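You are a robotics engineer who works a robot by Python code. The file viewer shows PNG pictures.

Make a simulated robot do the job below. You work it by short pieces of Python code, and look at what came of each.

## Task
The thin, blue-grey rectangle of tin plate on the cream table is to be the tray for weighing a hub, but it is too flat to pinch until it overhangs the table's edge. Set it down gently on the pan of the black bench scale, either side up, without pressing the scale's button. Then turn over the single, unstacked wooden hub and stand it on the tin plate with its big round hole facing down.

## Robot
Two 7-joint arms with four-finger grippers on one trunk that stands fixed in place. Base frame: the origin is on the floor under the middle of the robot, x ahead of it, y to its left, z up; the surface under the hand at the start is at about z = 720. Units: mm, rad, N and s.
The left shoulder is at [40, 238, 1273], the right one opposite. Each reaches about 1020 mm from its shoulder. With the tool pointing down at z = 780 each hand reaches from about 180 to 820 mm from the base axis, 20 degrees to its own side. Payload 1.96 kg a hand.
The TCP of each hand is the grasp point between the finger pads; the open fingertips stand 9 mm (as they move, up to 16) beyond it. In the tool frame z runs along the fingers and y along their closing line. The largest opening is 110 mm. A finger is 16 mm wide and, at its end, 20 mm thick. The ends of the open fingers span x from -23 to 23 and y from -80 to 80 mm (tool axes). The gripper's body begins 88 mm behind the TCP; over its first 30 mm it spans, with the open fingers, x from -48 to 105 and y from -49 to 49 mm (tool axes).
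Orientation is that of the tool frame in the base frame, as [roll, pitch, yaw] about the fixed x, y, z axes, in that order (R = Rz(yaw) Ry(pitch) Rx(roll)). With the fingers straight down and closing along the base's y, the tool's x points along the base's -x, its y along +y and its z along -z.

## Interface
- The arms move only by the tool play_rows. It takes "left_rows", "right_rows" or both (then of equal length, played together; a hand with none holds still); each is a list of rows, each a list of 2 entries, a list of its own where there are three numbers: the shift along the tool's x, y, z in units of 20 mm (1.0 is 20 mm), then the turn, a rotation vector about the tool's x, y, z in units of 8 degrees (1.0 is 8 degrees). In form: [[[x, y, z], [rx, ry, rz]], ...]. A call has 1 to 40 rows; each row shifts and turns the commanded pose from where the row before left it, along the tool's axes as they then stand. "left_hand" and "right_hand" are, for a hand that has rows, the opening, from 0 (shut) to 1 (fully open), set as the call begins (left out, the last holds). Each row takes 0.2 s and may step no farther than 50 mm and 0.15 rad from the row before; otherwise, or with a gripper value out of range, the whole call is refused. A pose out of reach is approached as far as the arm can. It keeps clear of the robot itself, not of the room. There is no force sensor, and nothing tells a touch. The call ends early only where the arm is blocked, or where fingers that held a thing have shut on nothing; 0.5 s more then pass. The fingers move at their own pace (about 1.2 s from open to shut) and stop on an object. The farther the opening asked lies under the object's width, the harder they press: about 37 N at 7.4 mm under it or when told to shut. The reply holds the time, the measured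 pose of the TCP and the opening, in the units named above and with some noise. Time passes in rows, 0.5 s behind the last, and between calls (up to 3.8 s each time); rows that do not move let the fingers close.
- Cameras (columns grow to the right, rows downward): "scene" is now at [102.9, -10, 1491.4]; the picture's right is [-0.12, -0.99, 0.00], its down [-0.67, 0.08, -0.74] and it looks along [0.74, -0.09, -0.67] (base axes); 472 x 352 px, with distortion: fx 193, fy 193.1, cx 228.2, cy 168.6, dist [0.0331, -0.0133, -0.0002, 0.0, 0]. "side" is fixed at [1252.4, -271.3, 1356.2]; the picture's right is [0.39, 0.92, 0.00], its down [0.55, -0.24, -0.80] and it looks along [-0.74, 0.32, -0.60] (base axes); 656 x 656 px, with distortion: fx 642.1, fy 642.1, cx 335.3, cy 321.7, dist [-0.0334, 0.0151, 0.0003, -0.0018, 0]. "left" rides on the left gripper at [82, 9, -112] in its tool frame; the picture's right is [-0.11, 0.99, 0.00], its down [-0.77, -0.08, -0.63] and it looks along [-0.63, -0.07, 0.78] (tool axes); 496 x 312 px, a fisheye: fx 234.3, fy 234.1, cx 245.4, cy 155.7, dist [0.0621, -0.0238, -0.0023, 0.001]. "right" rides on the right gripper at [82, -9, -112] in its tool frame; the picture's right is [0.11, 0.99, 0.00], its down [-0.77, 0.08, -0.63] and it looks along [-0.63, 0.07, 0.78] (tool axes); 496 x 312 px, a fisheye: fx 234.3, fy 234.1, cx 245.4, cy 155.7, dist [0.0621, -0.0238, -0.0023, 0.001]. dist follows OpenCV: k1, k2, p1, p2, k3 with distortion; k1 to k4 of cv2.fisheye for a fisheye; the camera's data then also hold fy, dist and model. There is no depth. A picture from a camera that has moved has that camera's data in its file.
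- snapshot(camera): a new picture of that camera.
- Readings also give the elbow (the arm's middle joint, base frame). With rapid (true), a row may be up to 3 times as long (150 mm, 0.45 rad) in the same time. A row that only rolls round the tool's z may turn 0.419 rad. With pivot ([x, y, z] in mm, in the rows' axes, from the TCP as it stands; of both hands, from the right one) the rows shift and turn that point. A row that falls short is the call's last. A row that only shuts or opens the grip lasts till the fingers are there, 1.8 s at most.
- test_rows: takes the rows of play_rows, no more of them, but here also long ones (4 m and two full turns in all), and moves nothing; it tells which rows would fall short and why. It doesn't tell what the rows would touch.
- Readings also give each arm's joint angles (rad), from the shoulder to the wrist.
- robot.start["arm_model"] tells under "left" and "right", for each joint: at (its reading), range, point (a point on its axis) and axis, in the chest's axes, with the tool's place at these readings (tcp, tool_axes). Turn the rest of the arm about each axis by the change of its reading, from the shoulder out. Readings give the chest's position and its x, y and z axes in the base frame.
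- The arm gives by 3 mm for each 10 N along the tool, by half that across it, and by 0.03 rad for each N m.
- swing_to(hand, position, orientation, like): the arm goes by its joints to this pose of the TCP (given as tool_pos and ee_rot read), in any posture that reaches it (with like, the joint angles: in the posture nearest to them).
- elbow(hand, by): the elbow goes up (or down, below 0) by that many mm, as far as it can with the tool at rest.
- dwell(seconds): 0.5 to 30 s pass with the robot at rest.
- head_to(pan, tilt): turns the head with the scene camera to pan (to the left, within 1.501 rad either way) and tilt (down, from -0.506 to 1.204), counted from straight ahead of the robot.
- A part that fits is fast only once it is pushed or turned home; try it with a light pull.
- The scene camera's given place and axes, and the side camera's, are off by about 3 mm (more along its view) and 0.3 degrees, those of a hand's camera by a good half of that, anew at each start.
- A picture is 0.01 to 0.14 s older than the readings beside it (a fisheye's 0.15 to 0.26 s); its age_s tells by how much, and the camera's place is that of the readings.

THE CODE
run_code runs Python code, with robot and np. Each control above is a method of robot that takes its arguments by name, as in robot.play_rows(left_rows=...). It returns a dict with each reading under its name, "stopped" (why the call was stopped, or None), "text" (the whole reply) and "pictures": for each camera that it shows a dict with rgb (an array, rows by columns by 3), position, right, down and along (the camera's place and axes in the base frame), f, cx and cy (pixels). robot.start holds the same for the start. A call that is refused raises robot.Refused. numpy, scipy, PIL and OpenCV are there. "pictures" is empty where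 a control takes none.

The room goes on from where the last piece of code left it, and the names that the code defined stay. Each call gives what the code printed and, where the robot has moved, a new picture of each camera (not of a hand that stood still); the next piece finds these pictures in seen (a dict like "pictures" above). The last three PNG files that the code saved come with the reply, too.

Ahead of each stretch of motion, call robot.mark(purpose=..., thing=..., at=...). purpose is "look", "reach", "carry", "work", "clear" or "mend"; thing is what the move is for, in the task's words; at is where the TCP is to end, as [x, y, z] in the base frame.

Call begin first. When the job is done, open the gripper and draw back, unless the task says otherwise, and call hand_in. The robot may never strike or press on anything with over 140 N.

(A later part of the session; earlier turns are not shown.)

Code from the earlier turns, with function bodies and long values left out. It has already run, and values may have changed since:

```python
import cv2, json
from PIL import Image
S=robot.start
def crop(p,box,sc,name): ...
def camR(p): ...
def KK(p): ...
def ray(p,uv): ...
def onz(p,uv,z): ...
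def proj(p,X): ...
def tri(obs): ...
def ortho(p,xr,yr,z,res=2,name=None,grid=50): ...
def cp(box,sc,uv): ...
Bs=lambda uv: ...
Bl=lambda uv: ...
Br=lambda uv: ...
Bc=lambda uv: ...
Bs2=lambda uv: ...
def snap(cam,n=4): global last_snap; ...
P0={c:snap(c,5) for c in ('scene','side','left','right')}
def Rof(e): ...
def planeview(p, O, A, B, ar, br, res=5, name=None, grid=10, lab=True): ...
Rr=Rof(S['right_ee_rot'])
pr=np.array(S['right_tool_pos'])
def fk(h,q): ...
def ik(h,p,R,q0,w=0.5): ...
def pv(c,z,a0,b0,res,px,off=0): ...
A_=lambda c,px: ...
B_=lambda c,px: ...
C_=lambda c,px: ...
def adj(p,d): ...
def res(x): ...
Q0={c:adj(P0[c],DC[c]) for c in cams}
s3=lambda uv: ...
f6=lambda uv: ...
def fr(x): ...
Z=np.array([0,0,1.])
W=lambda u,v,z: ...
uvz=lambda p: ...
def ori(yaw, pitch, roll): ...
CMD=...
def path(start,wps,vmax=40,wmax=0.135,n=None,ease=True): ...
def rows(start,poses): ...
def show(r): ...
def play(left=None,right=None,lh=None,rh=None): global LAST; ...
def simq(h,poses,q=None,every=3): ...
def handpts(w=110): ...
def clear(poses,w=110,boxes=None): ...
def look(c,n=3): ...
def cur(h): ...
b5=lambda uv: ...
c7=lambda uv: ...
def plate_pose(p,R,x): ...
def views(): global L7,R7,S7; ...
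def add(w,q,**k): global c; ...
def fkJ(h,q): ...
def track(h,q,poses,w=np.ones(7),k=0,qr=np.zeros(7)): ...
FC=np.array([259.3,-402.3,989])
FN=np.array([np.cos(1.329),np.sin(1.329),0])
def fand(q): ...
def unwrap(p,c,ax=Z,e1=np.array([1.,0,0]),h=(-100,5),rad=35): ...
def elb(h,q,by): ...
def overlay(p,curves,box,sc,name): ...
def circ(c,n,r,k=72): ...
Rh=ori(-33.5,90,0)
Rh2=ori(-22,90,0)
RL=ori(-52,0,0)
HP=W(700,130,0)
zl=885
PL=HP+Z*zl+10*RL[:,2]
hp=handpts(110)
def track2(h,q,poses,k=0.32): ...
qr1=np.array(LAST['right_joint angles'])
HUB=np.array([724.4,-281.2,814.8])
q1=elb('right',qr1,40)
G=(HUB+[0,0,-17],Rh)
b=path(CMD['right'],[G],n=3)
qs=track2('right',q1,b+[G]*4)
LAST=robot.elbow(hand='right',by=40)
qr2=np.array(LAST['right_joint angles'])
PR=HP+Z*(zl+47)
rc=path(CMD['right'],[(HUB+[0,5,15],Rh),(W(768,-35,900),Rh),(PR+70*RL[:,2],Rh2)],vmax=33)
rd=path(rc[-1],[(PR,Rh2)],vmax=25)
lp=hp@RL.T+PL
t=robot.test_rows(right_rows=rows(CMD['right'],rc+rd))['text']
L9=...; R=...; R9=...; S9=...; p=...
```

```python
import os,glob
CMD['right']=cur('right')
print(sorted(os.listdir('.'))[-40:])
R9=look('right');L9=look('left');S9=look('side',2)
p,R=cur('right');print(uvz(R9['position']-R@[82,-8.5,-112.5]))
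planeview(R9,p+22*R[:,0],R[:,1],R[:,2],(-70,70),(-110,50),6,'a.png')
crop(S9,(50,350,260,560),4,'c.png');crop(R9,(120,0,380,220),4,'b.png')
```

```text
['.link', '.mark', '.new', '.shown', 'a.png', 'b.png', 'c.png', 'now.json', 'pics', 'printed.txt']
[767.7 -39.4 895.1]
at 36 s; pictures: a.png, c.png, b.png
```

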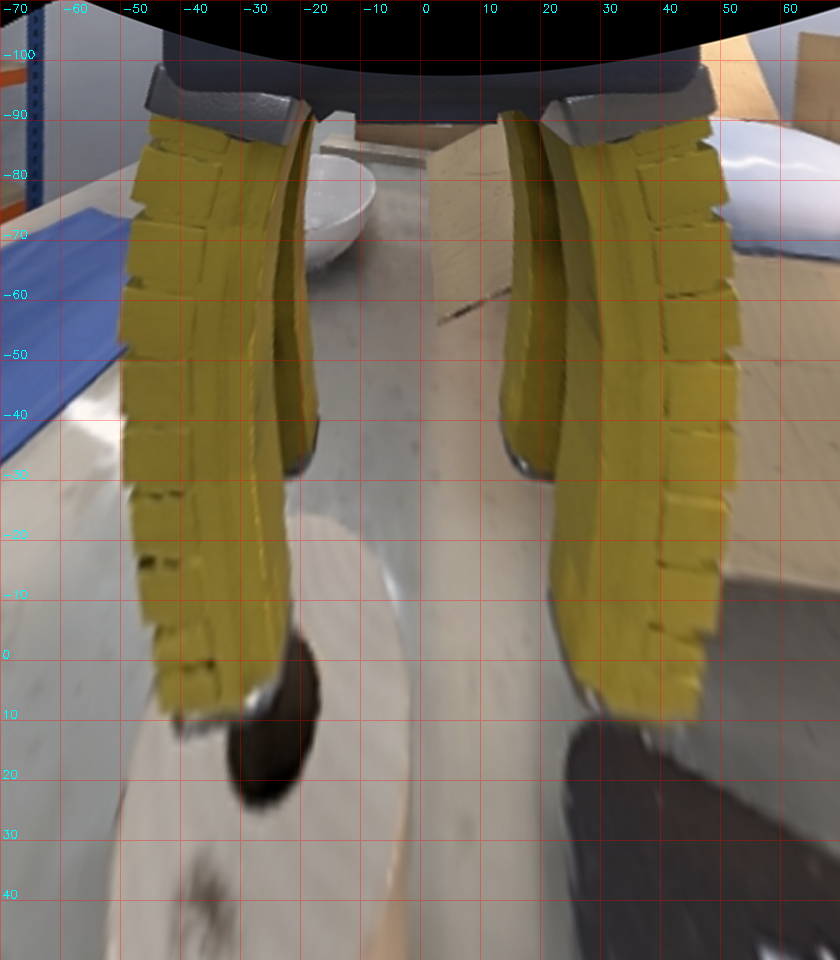

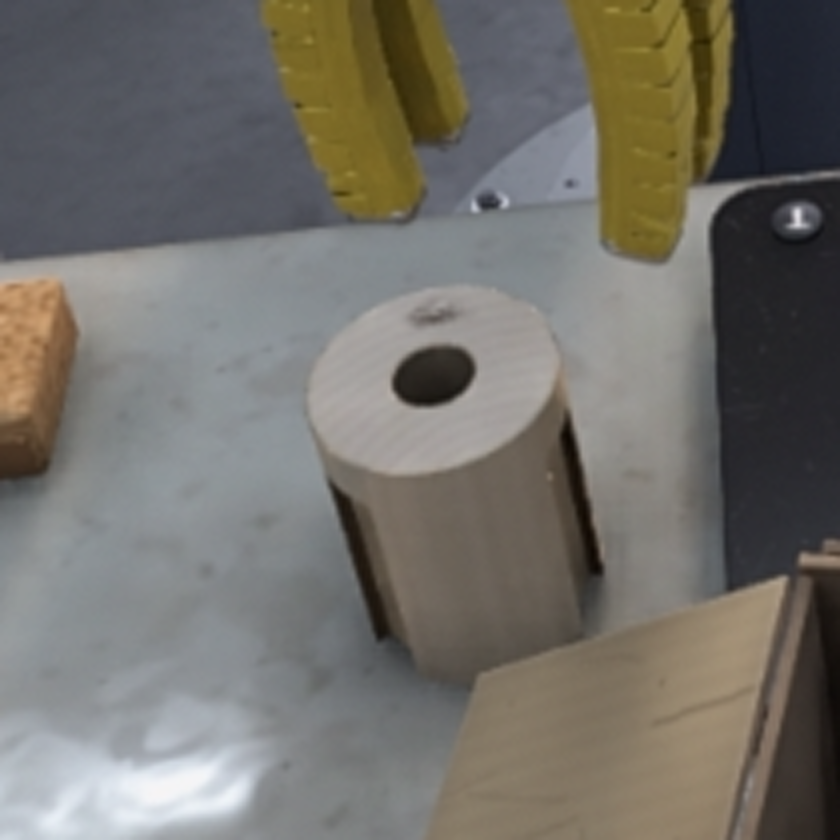

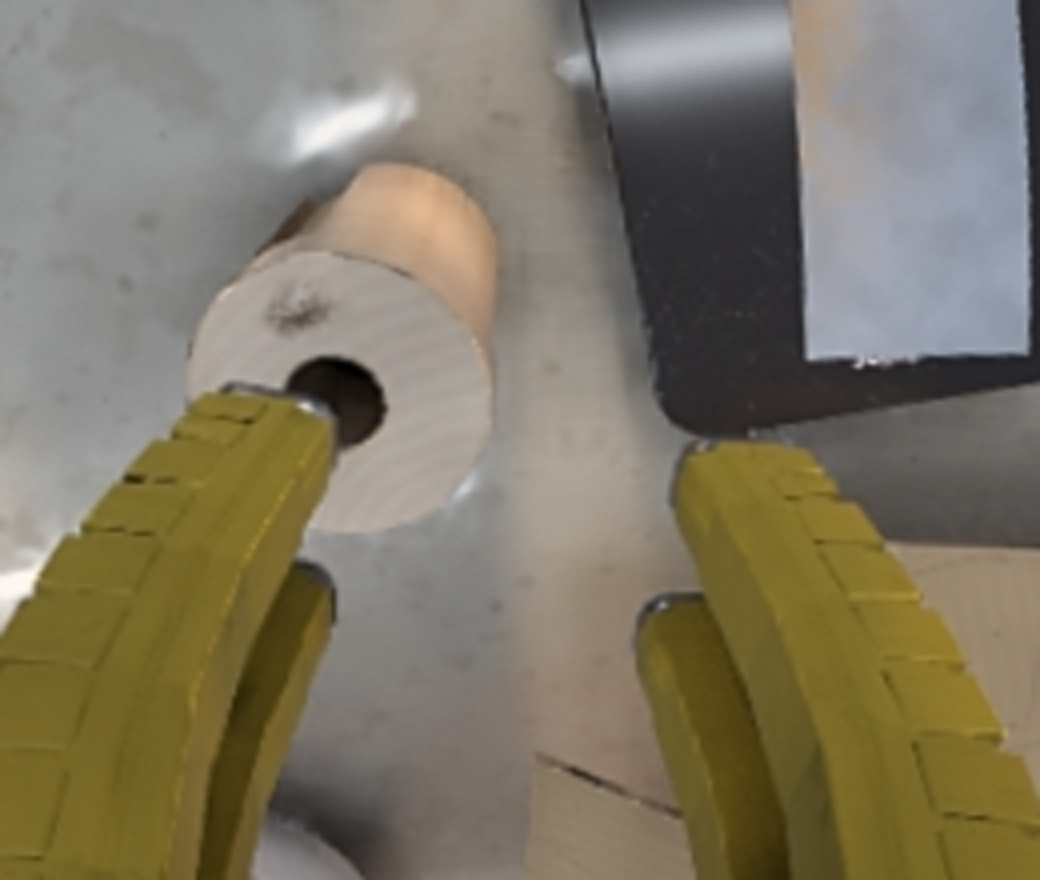

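```python
X,e=tri([(R9,cp((120,0),4,(335,402))),(S9,cp((50,350),4,(433,374)))]);print(X,e,onz(S9,cp((50,350),4,(433,374)),814.8))
fs=sorted(glob.glob('pics/*'),key=os.path.getmtime);print(len(fs));print([f for f in fs if 'right' in f][-24:])
```

```text
[ 725.7 -260.   815.7] [array([ 0.3, -0.1]), array([-0.3, -0. ])] [ 725.06992417 -259.66557372  814.8       ]
470
['pics/120_right.json', 'pics/171_right.png', 'pics/147_right.png', 'pics/057_right.json', 'pics/172_right.json', 'pics/129_right.json', 'pics/057_right.png', 'pics/106_right.png', 'pics/027_right.json', 'pics/083_right.png', 'pics/024_right.json', 'pics/193_right.png', 'pics/041_right.png', 'pics/027_right.png', 'pics/113_right.json', 'pics/162_right.json', 'pics/120_right.png', 'pics/067_right.json', 'pics/020_right.png', 'pics/072_right.png', 'pics/092_right.json', 'pics/171_right.json', 'pics/000_right.json', 'pics/017_right.png']
at 36 s; pictures: none, as the robot has not moved
```

```python
fr_=sorted(glob.glob('pics/*_right.png'));print(fr_[-20:])
ims=[cv2.putText(np.array(Image.open(f).convert('RGB'))[::2,::2].copy(),f[5:8],(100,150),0,0.5,(255,0,0)) for f in fr_[-15:]]
Image.fromarray(np.vstack([np.hstack(ims[i:i+5]) for i in(0,5,10)])).save('a.png')
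```

```text
['pics/145_right.png', 'pics/147_right.png', 'pics/148_right.png', 'pics/149_right.png', 'pics/155_right.png', 'pics/161_right.png', 'pics/162_right.png', 'pics/163_right.png', 'pics/169_right.png', 'pics/171_right.png', 'pics/172_right.png', 'pics/173_right.png', 'pics/179_right.png', 'pics/182_right.png', 'pics/183_right.png', 'pics/184_right.png', 'pics/190_right.png', 'pics/191_right.png', 'pics/192_right.png', 'pics/193_right.png']
at 36 s; pictures: a.png
```

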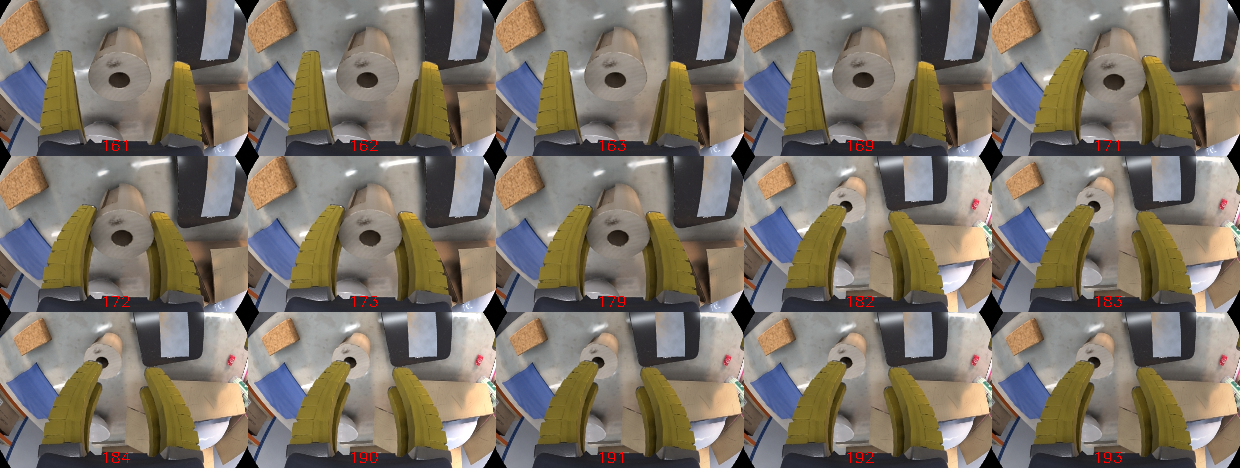

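```python
Gp=dict(Q0['right']);Gp['rgb']=np.mean([np.array(Image.open(f'pics/{i}_right.png').convert('RGB')).astype(float) for i in(171,172,173,179)],0).astype(np.uint8)
a=planeview(Gp,pr+22*Rr[:,0],Rr[:,1],Rr[:,2],(-65,65),(-100,30),6,None)
b=planeview(Gp,pr+8*Rr[:,0],Rr[:,1],Rr[:,2],(-65,65),(-100,30),6,None)
Image.fromarray(np.hstack([a,b])).save('a.png')
planeview(Gp,pr-17.3*Rr[:,2],Rr[:,1],-Rr[:,0],(-65,65),(-50,50),7,'b.png');
```

```text
at 36 s; pictures: a.png, b.png
```

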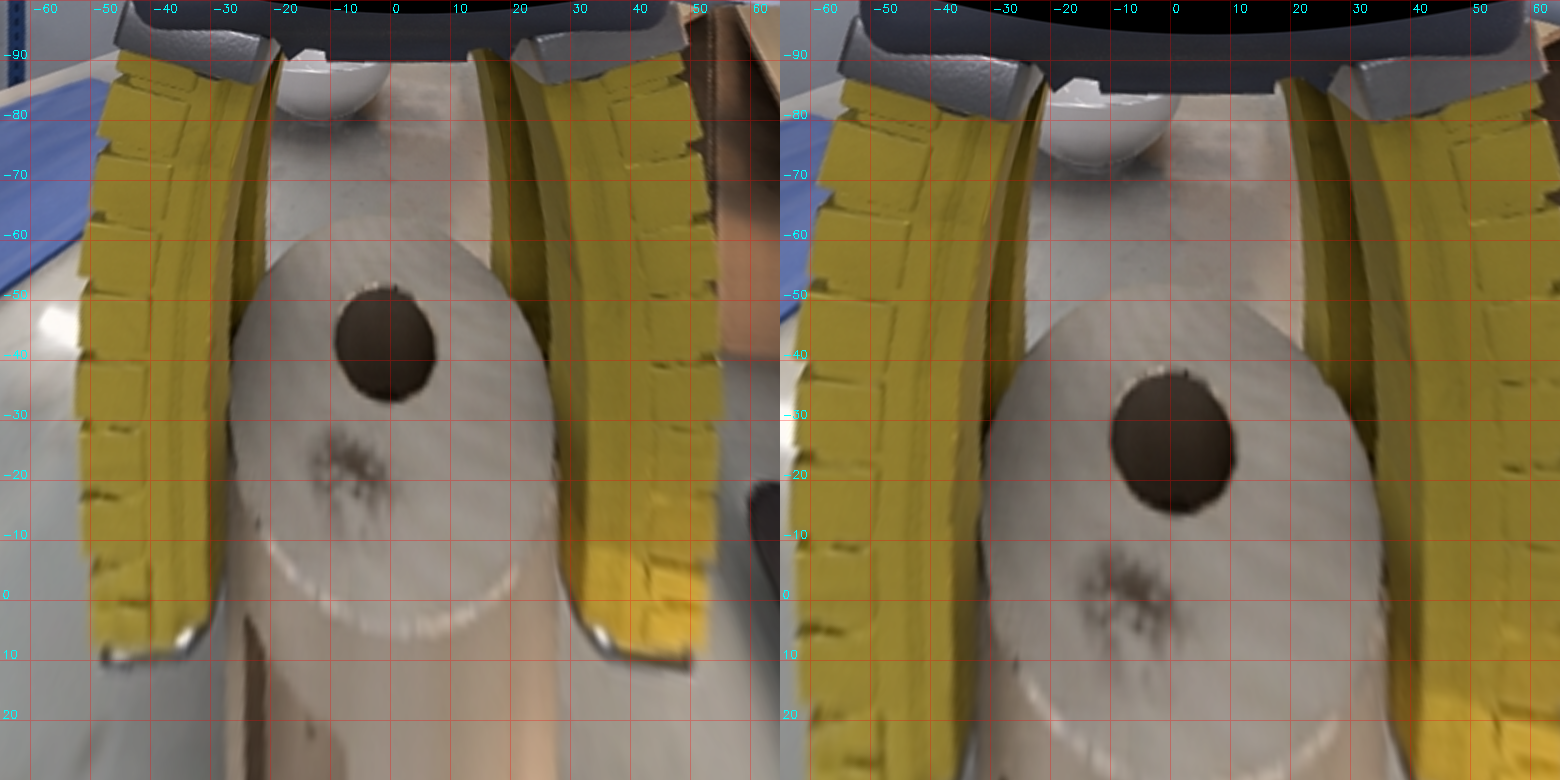

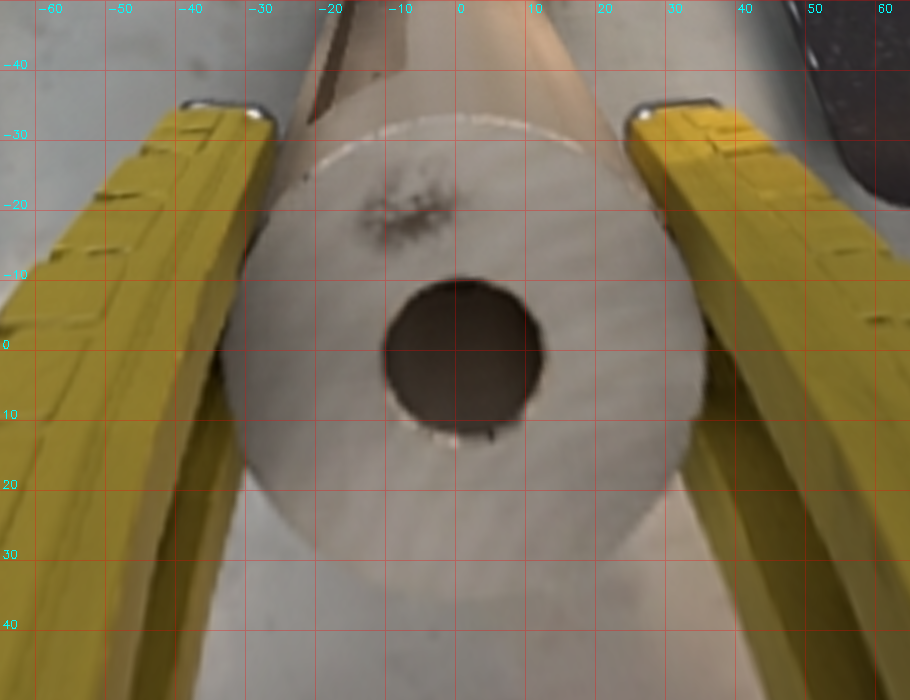

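```python
HUB=np.array([725.4,-259.9,814.8]);DEP=25
qr3=np.array(LAST['right_joint angles'])
def track3(q,poses,k=0.8):
    out=[];q=np.array(q)
    for ps in poses:
        qq=q.copy();qq[2]=max(q[2],-2.12);qq[4]=min(q[4],2.36);qq[6]=min(q[6],2.5);q=track('right',q,[ps],k=k,qr=qq)[-1];out.append(q)
    return np.array(out)
for yaw,tau in((-33.5,0),(-63.5,0),(-93.5,0),(-93.5,-5)):
    Rt=ori(yaw,90-abs(tau),0)
    b=path(CMD['right'],[(HUB+[0,0,30],Rt),(HUB+[0,0,-DEP],Rt)],vmax=20);qs=track3(qr3,b)
    print(yaw,tau,[int(fand(q)) for q in qs],qs[-1].round(2),uvz(fk('right',qs[-1])[2][3]),clear(b).get('box'))
q1=elb('right',qr3,45);b=path(CMD['right'],[(HUB+[0,0,30],Rh),(HUB+[0,0,-DEP],Rh)],vmax=40);print([int(fand(q)) for q in track3(q1,b)])
C2=look('scene',3)
for nm,a,b,bx in(('scene',P0['scene'],C2,(335,235,385,300)),('side',P0['side'],S9,(0,270,30,400))):
    f=lambda p:cv2.cvtColor(p['rgb'][bx[1]:bx[3],bx[0]:bx[2]],cv2.COLOR_RGB2GRAY).astype(np.float32)
    print(nm,cv2.findTransformECC(f(a),f(b),np.eye(2,3,dtype=np.float32),cv2.MOTION_TRANSLATION))
cs=[circ(HUB,Z,34.7),circ(HUB,Z,11.5,24),circ(HUB-95*Z,Z,34.7)]
overlay(R9,cs,(120,0,380,220),4,'a.png');overlay(S9,cs,(50,330,260,540),4,'c.png')
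overlay(L9,[circ(FC,FN,206,200),circ(FC+40*FN,FN,208,200),circ(FC+36*FN,FN,131,150)],(0,100,160,312),5,'b.png')
```

```text
-33.5 0 [85, 81, 74, 67, 59, 51, 45, 43] [ 1.42  0.39 -2.1   0.94  2.15 -1.19  1.43] [ 530.8 -259.5 1192.6] (19.8, 7, [-48, 49, -88])
-63.5 0 [87, 86, 85, 82, 77, 69, 60, 52, 47, 45] [ 1.42  0.38 -2.12  0.94  2.16 -1.18  1.95] [ 531.3 -258.3 1194.4] (7.9, 9, [-23, 77, 12])
-93.5 0 [87, 89, 90, 90, 89, 87, 85, 81, 74, 64, 54, 48, 45] [ 1.43  0.38 -2.12  0.94  2.16 -1.18  2.47] [ 531.4 -257.9 1194.9] (1.8, 6, [-23, 77, 12])
-93.5 -5 [88, 90, 91, 92, 92, 90, 88, 85, 77, 69, 60, 55, 52] [ 1.43  0.35 -2.15  0.93  2.12 -1.23  2.55] [ 532.6 -242.7 1195.9] (1.6, 6, [-23, 77, 12])
[106, 90, 69, 55, 48]
scene (0.8953622122084761, array([[ 1.        ,  0.        , -0.26451135],
       [ 0.        ,  1.        , -0.17526421]], dtype=float32))
side (0.9714138938984688, array([[ 1.        ,  0.        , -0.12946396],
       [ 0.        ,  1.        ,  0.11107703]], dtype=float32))
at 36 s; pictures: a.png, c.png, b.png
```

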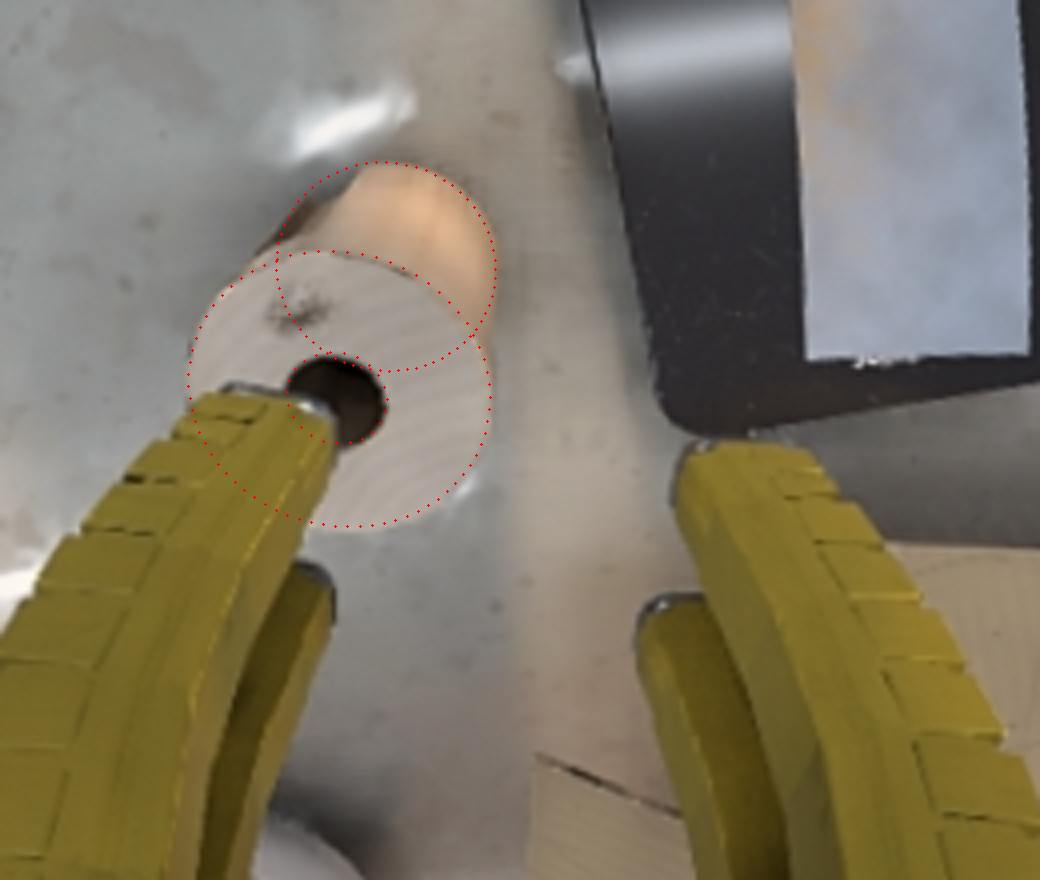

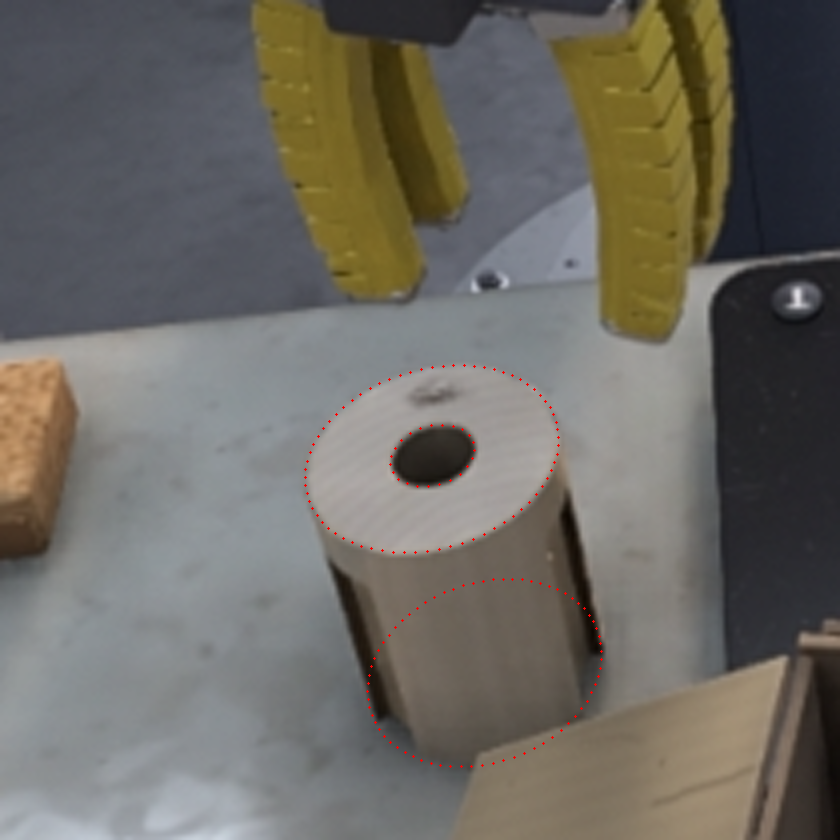

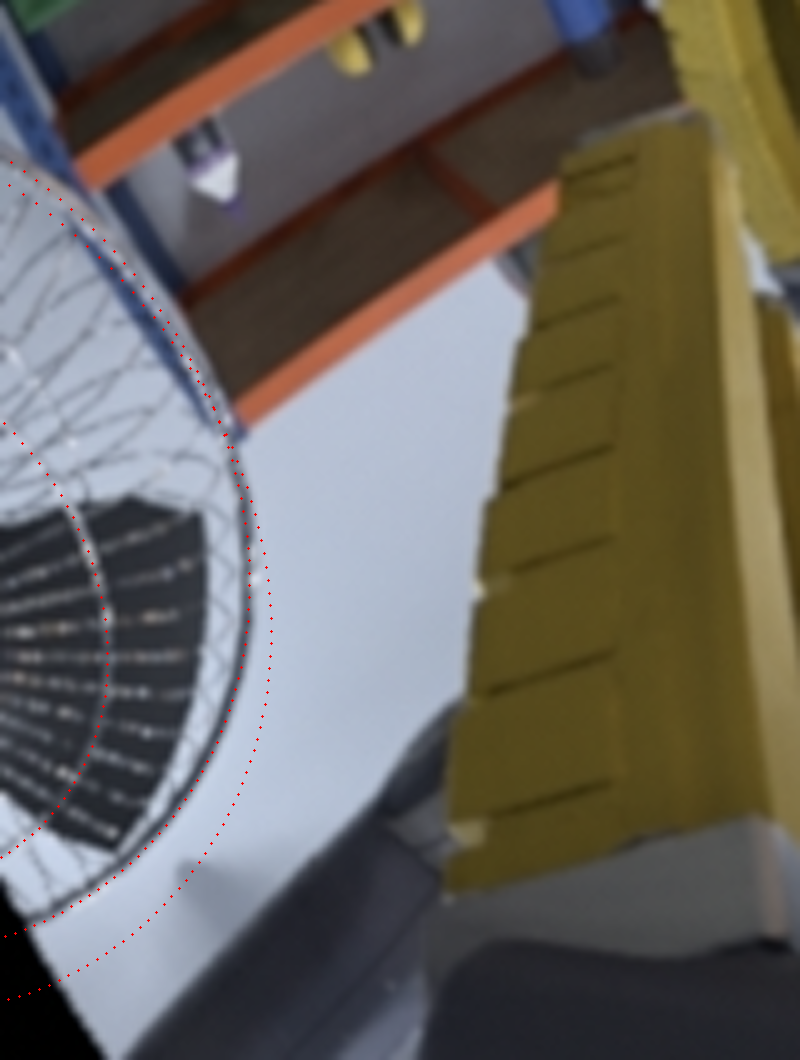

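```python
DEP=24;Rt=ori(-33.5,86,0)
G=(HUB+[0,0,-DEP]+0.5*np.array([np.cos(-.585),np.sin(-.585),0]),Rt)
b=path(CMD['right'],[(HUB+[0,2,35],Rt),G],vmax=19);qs=track3(qr3,b);print([int(fand(q)) for q in qs],clear(b,104),[uvz(p) for p,_ in b])
t=robot.test_rows(right_rows=rows(CMD['right'],b))['text'];print(t)
if 'every row' in t:
    robot.mark(purpose='mend',thing='wooden hub',at=G[0].tolist())
    r=play(right=b,rh=0.95);print('fan',fand(np.array(LAST['right_joint angles'])))
    R9=look('right');L9=look('left');S9=look('side',2)
    overlay(L9,[circ(FC+37*FN,FN,206,200)],(0,0,260,312),3,'a.png');overlay(S9,cs,(50,350,260,560),4,'c.png')
    p,R=cur('right');planeview(R9,p-R[:,2]*(814.8-p[2]),Rh[:,1],-Rh[:,0],(-70,70),(-50,50),6,'b.png');
```

```text
[86, 84, 80, 74, 67, 59, 52, 47, 45] {'table': (56.5, 8, [23, -74, 12]), 'scale': (38.2, 8, [23, 74, 12]), 'box': (25.5, 8, [-48, 49, -88]), 'cork': (71.2, 8, [23, -74, 12])} [array([766.2, -45.4, 892. ]), array([766.1, -54. , 884.7]), array([766. , -65.7, 872.5]), array([766. , -74.2, 858.1]), array([766.3, -76.7, 841.4]), array([766.5, -77.6, 824.6]), array([766.8, -78.1, 807.7]), array([767. , -78.2, 796.4]), array([767.1, -78.2, 790.8])]
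every row is in reach
left uvz [708.  124.2 884.5] err [ 0.2  0.3 -0.5] [ 0.22 -0.01  0.03] w 110.1 q [0.403, -0.03, -0.262, 1.288, 1.691, -0.761, -1.185] elb [241.4, 215.9, 881.1]
right uvz [767.4 -76.3 790.9] err [0.8 1.8 0.1] [-0.07 -0.04  0.  ] w 104.2 q [1.433, 0.4, -2.117, 1.014, 2.028, -1.138, 1.522] elb [450.5, -384.2, 1196.7]
stopped None t 38.9
fan 45.84720322959192
at 39 s; pictures: scene, right, side, a.png, c.png, b.png
```

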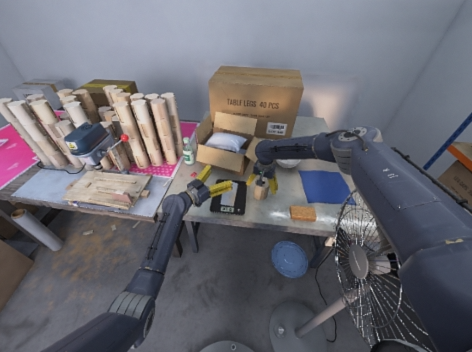

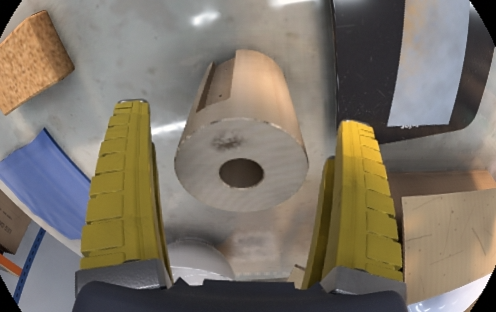

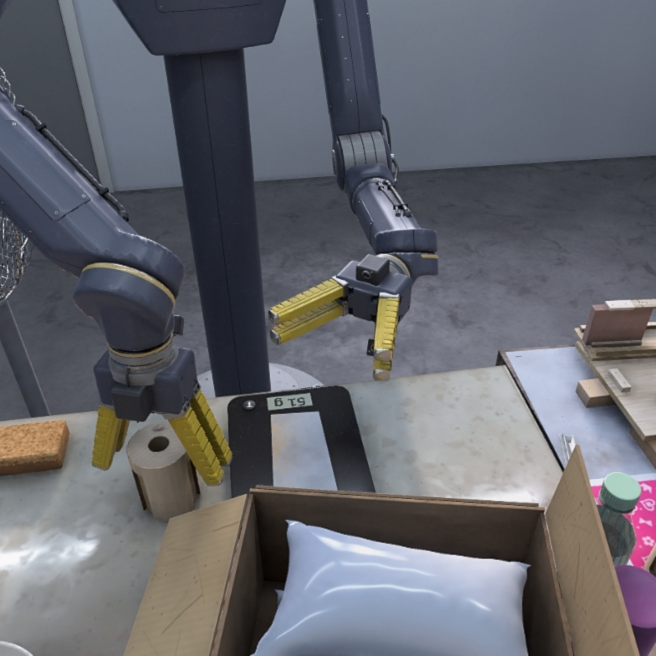

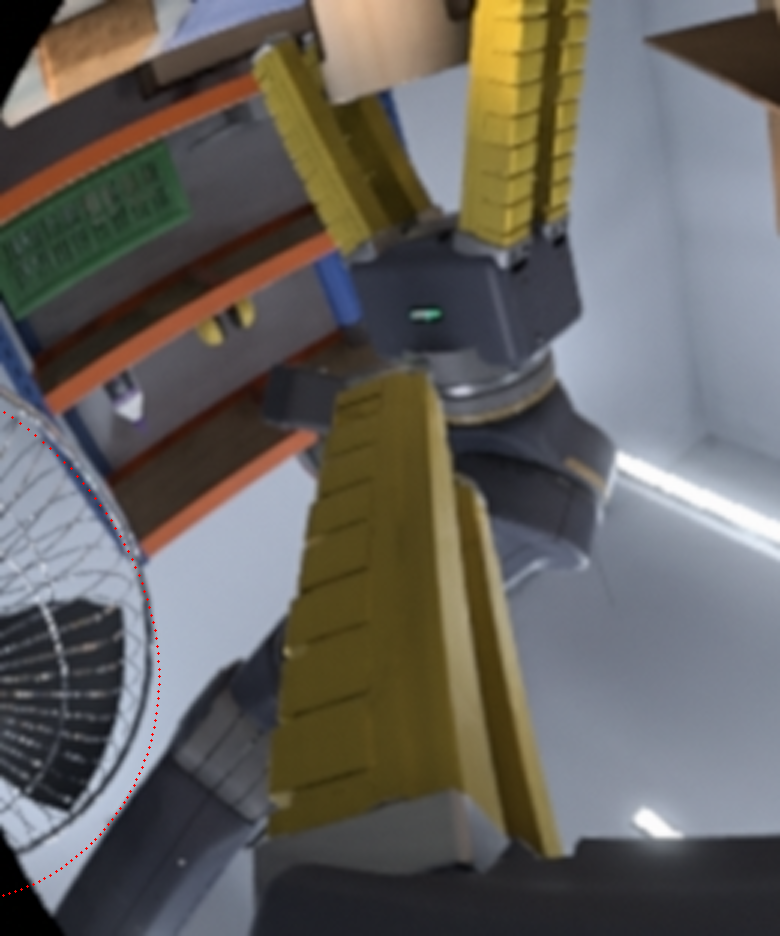

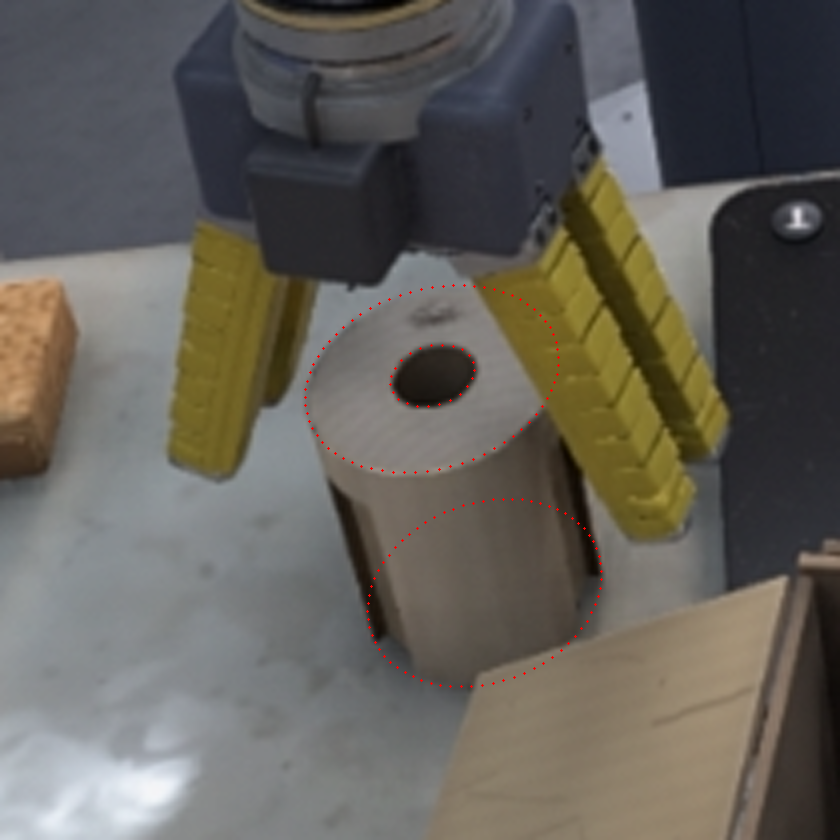

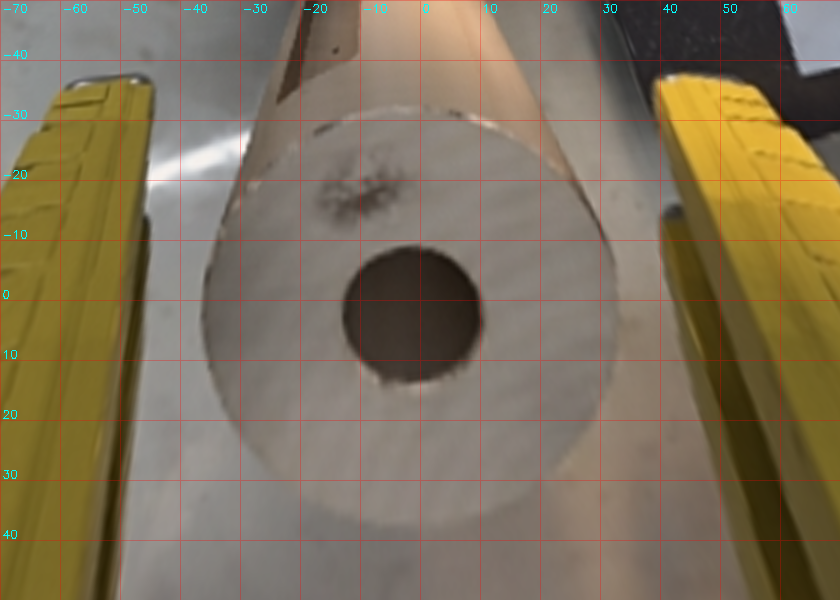

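```python
r=play(right=[CMD['right']]*5,rh=0.0)
Ra=look('right');Sa=look('side',2);La=look('left')
robot.mark(purpose='carry',thing='wooden hub',at=PR.tolist())
r=play(right=path(CMD['right'],[(CMD['right'][0]+[0,0,8],Rt)],n=2,ease=False))
Rb=look('right');Sb=look('side',2);Lb=look('left')
def side_by(ps,box,sc,name):
    x0,y0,x1,y1=box;Image.fromarray(np.hstack([cv2.resize(np.ascontiguousarray(p['rgb'][y0:y1,x0:x1]),None,fx=sc,fy=sc,interpolation=cv2.INTER_CUBIC) for p in ps])).save(name)
side_by([Ra,Rb],(140,30,350,250),3.5,'a.png');side_by([Sa,Sb],(90,380,240,540),5,'b.png');side_by([La,Lb],(70,0,210,110),5,'c.png')
```

```text
left uvz [708.  124.2 884.6] err [ 0.2  0.3 -0.4] [ 0.16 -0.01 -0.02] w 110.1 q [0.403, -0.03, -0.262, 1.288, 1.691, -0.761, -1.185] elb [241.4, 215.9, 881.1]
right uvz [769.2 -77.7 790.9] err [ 2.2 -0.   0.1] [-0.01 -0.08  0.01] w 64.0 q [1.433, 0.401, -2.117, 1.016, 2.026, -1.138, 1.522] elb [449.9, -384.9, 1195.3]
stopped None t 40.8
left uvz [708.1 124.2 884.5] err [ 0.3  0.3 -0.5] [ 0.16 -0.01  0.15] w 110.1 q [0.403, -0.03, -0.262, 1.288, 1.691, -0.761, -1.185] elb [241.4, 215.9, 881.1]
right uvz [768.6 -76.9 797.3] err [ 1.8  0.9 -1.5] [-0.01 -0.08  0.12] w 64.0 q [1.454, 0.4, -2.14, 1.028, 2.046, -1.133, 1.522] elb [451.7, -385.8, 1204.6]
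stopped None t 41.7
at 42 s; pictures: scene, right, side, a.png, b.png, c.png
```

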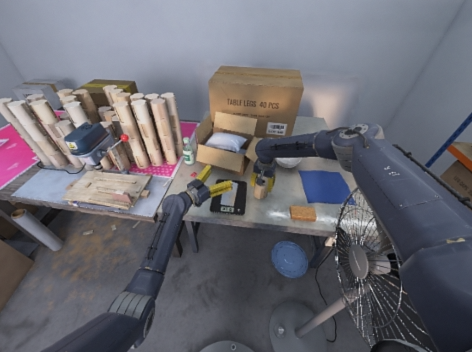

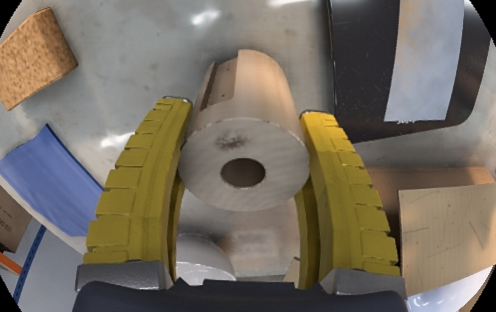

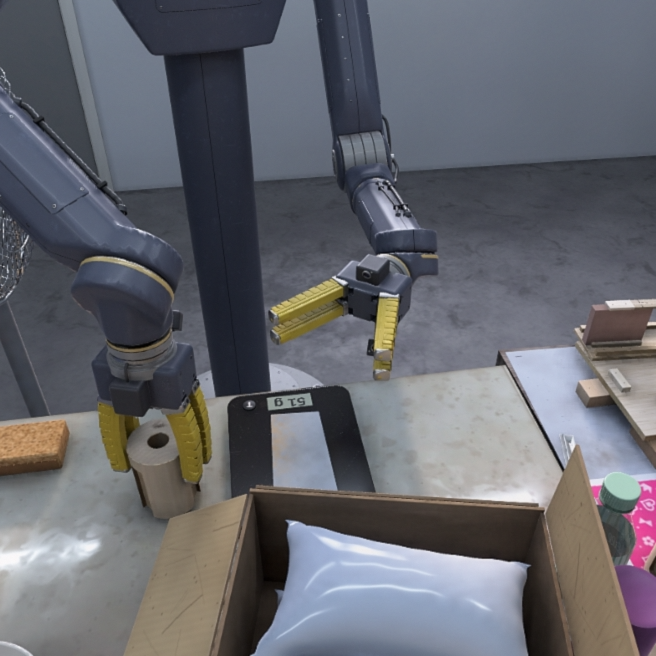

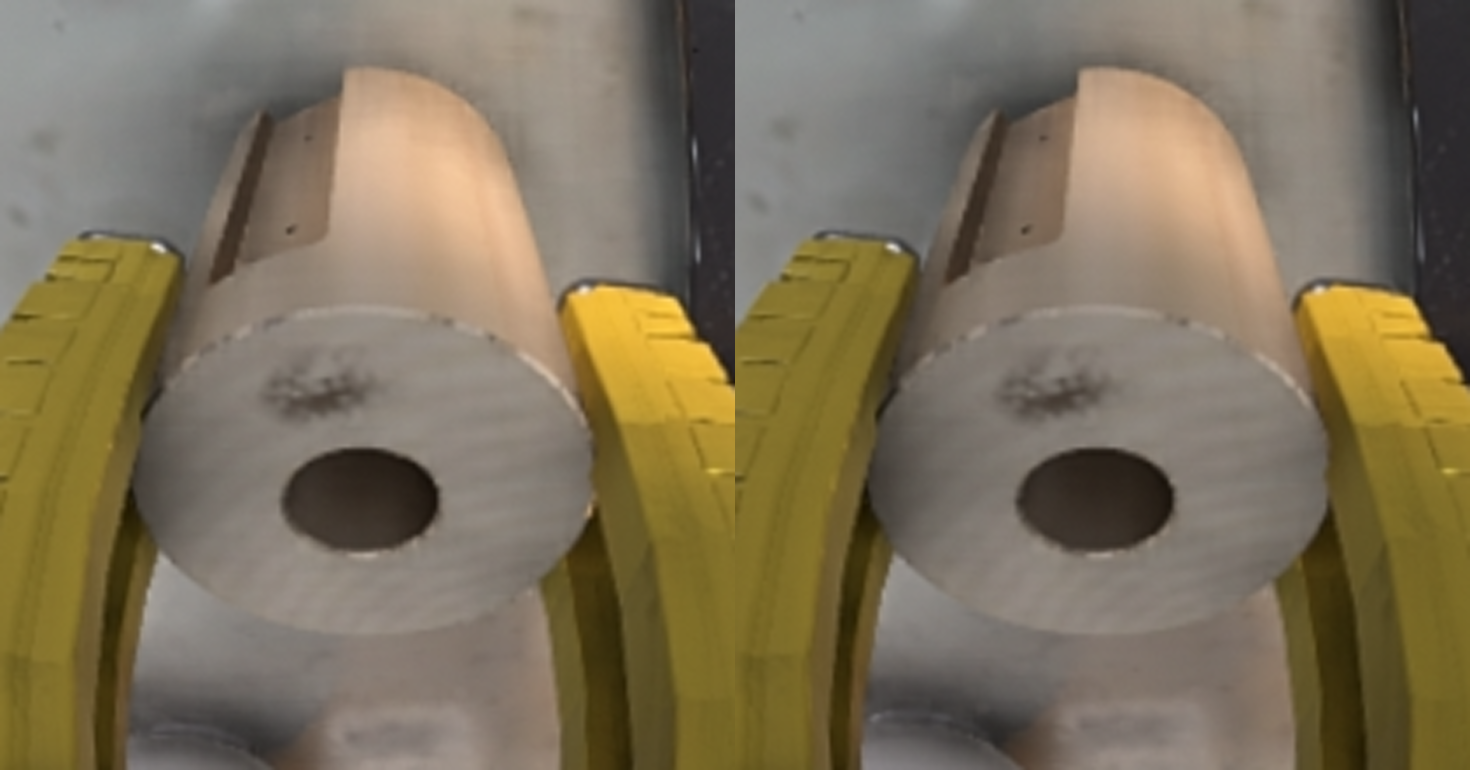

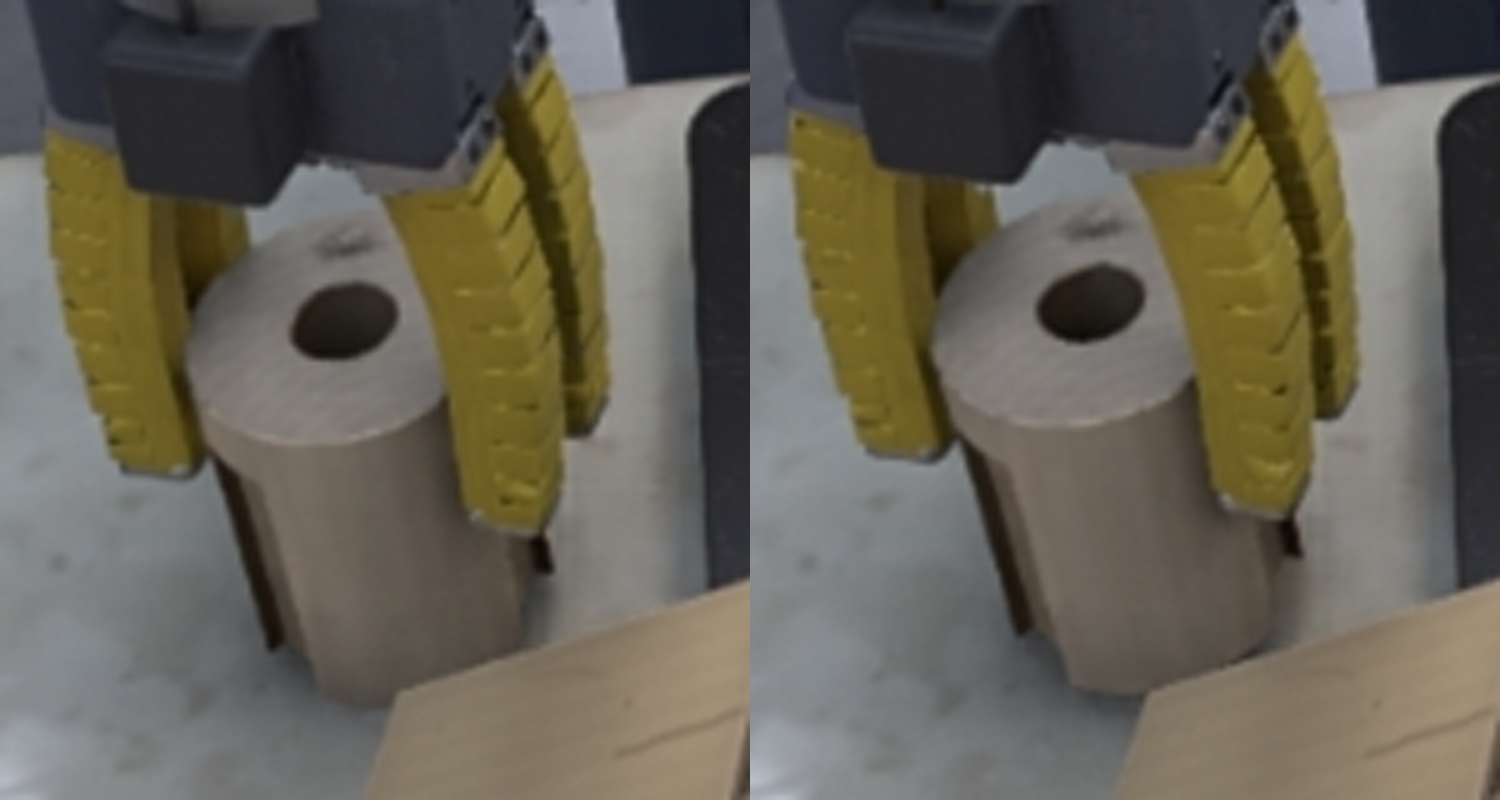

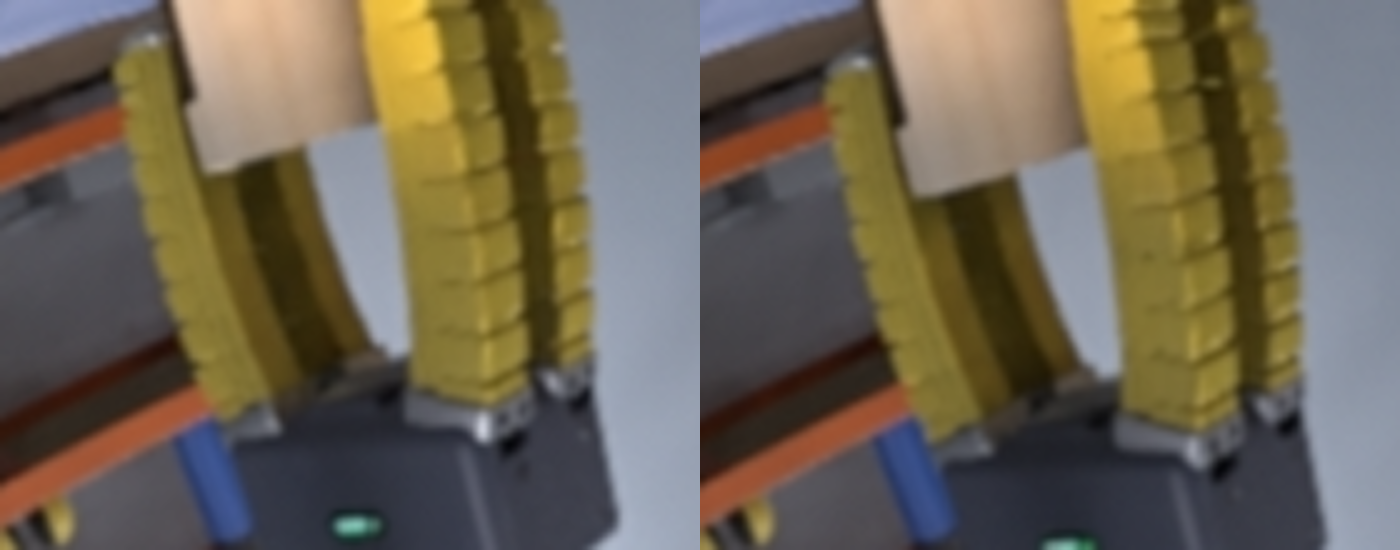

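```python
p,R=cur('right')
Image.fromarray(np.vstack([unwrap(c,p+[0,0,24]) for c in(Sb,Rb)])).save('c.png')
c0=CMD['right'][0]
r=play(right=path(CMD['right'],[(c0+[0,3,62],Rt)],vmax=18))
Rc=look('right');Sc=look('side',2)
side_by([Rb,Rc],(140,30,350,250),3.5,'a.png')
```

```text
left uvz [708.1 124.2 884.5] err [ 0.3  0.3 -0.5] [ 0.16 -0.01  0.09] w 110.1 q [0.403, -0.03, -0.262, 1.288, 1.691, -0.761, -1.185] elb [241.4, 215.9, 881.1]
right uvz [766.9 -76.1 859.6] err [ 0.4 -0.9 -1.2] [0.05 0.02 0.12] w 64.0 q [1.559, 0.447, -2.133, 1.148, 2.072, -1.211, 1.597] elb [450.8, -403.8, 1248.0]
stopped None t 43.3
at 43 s; pictures: scene, right, side, c.png, a.png
```

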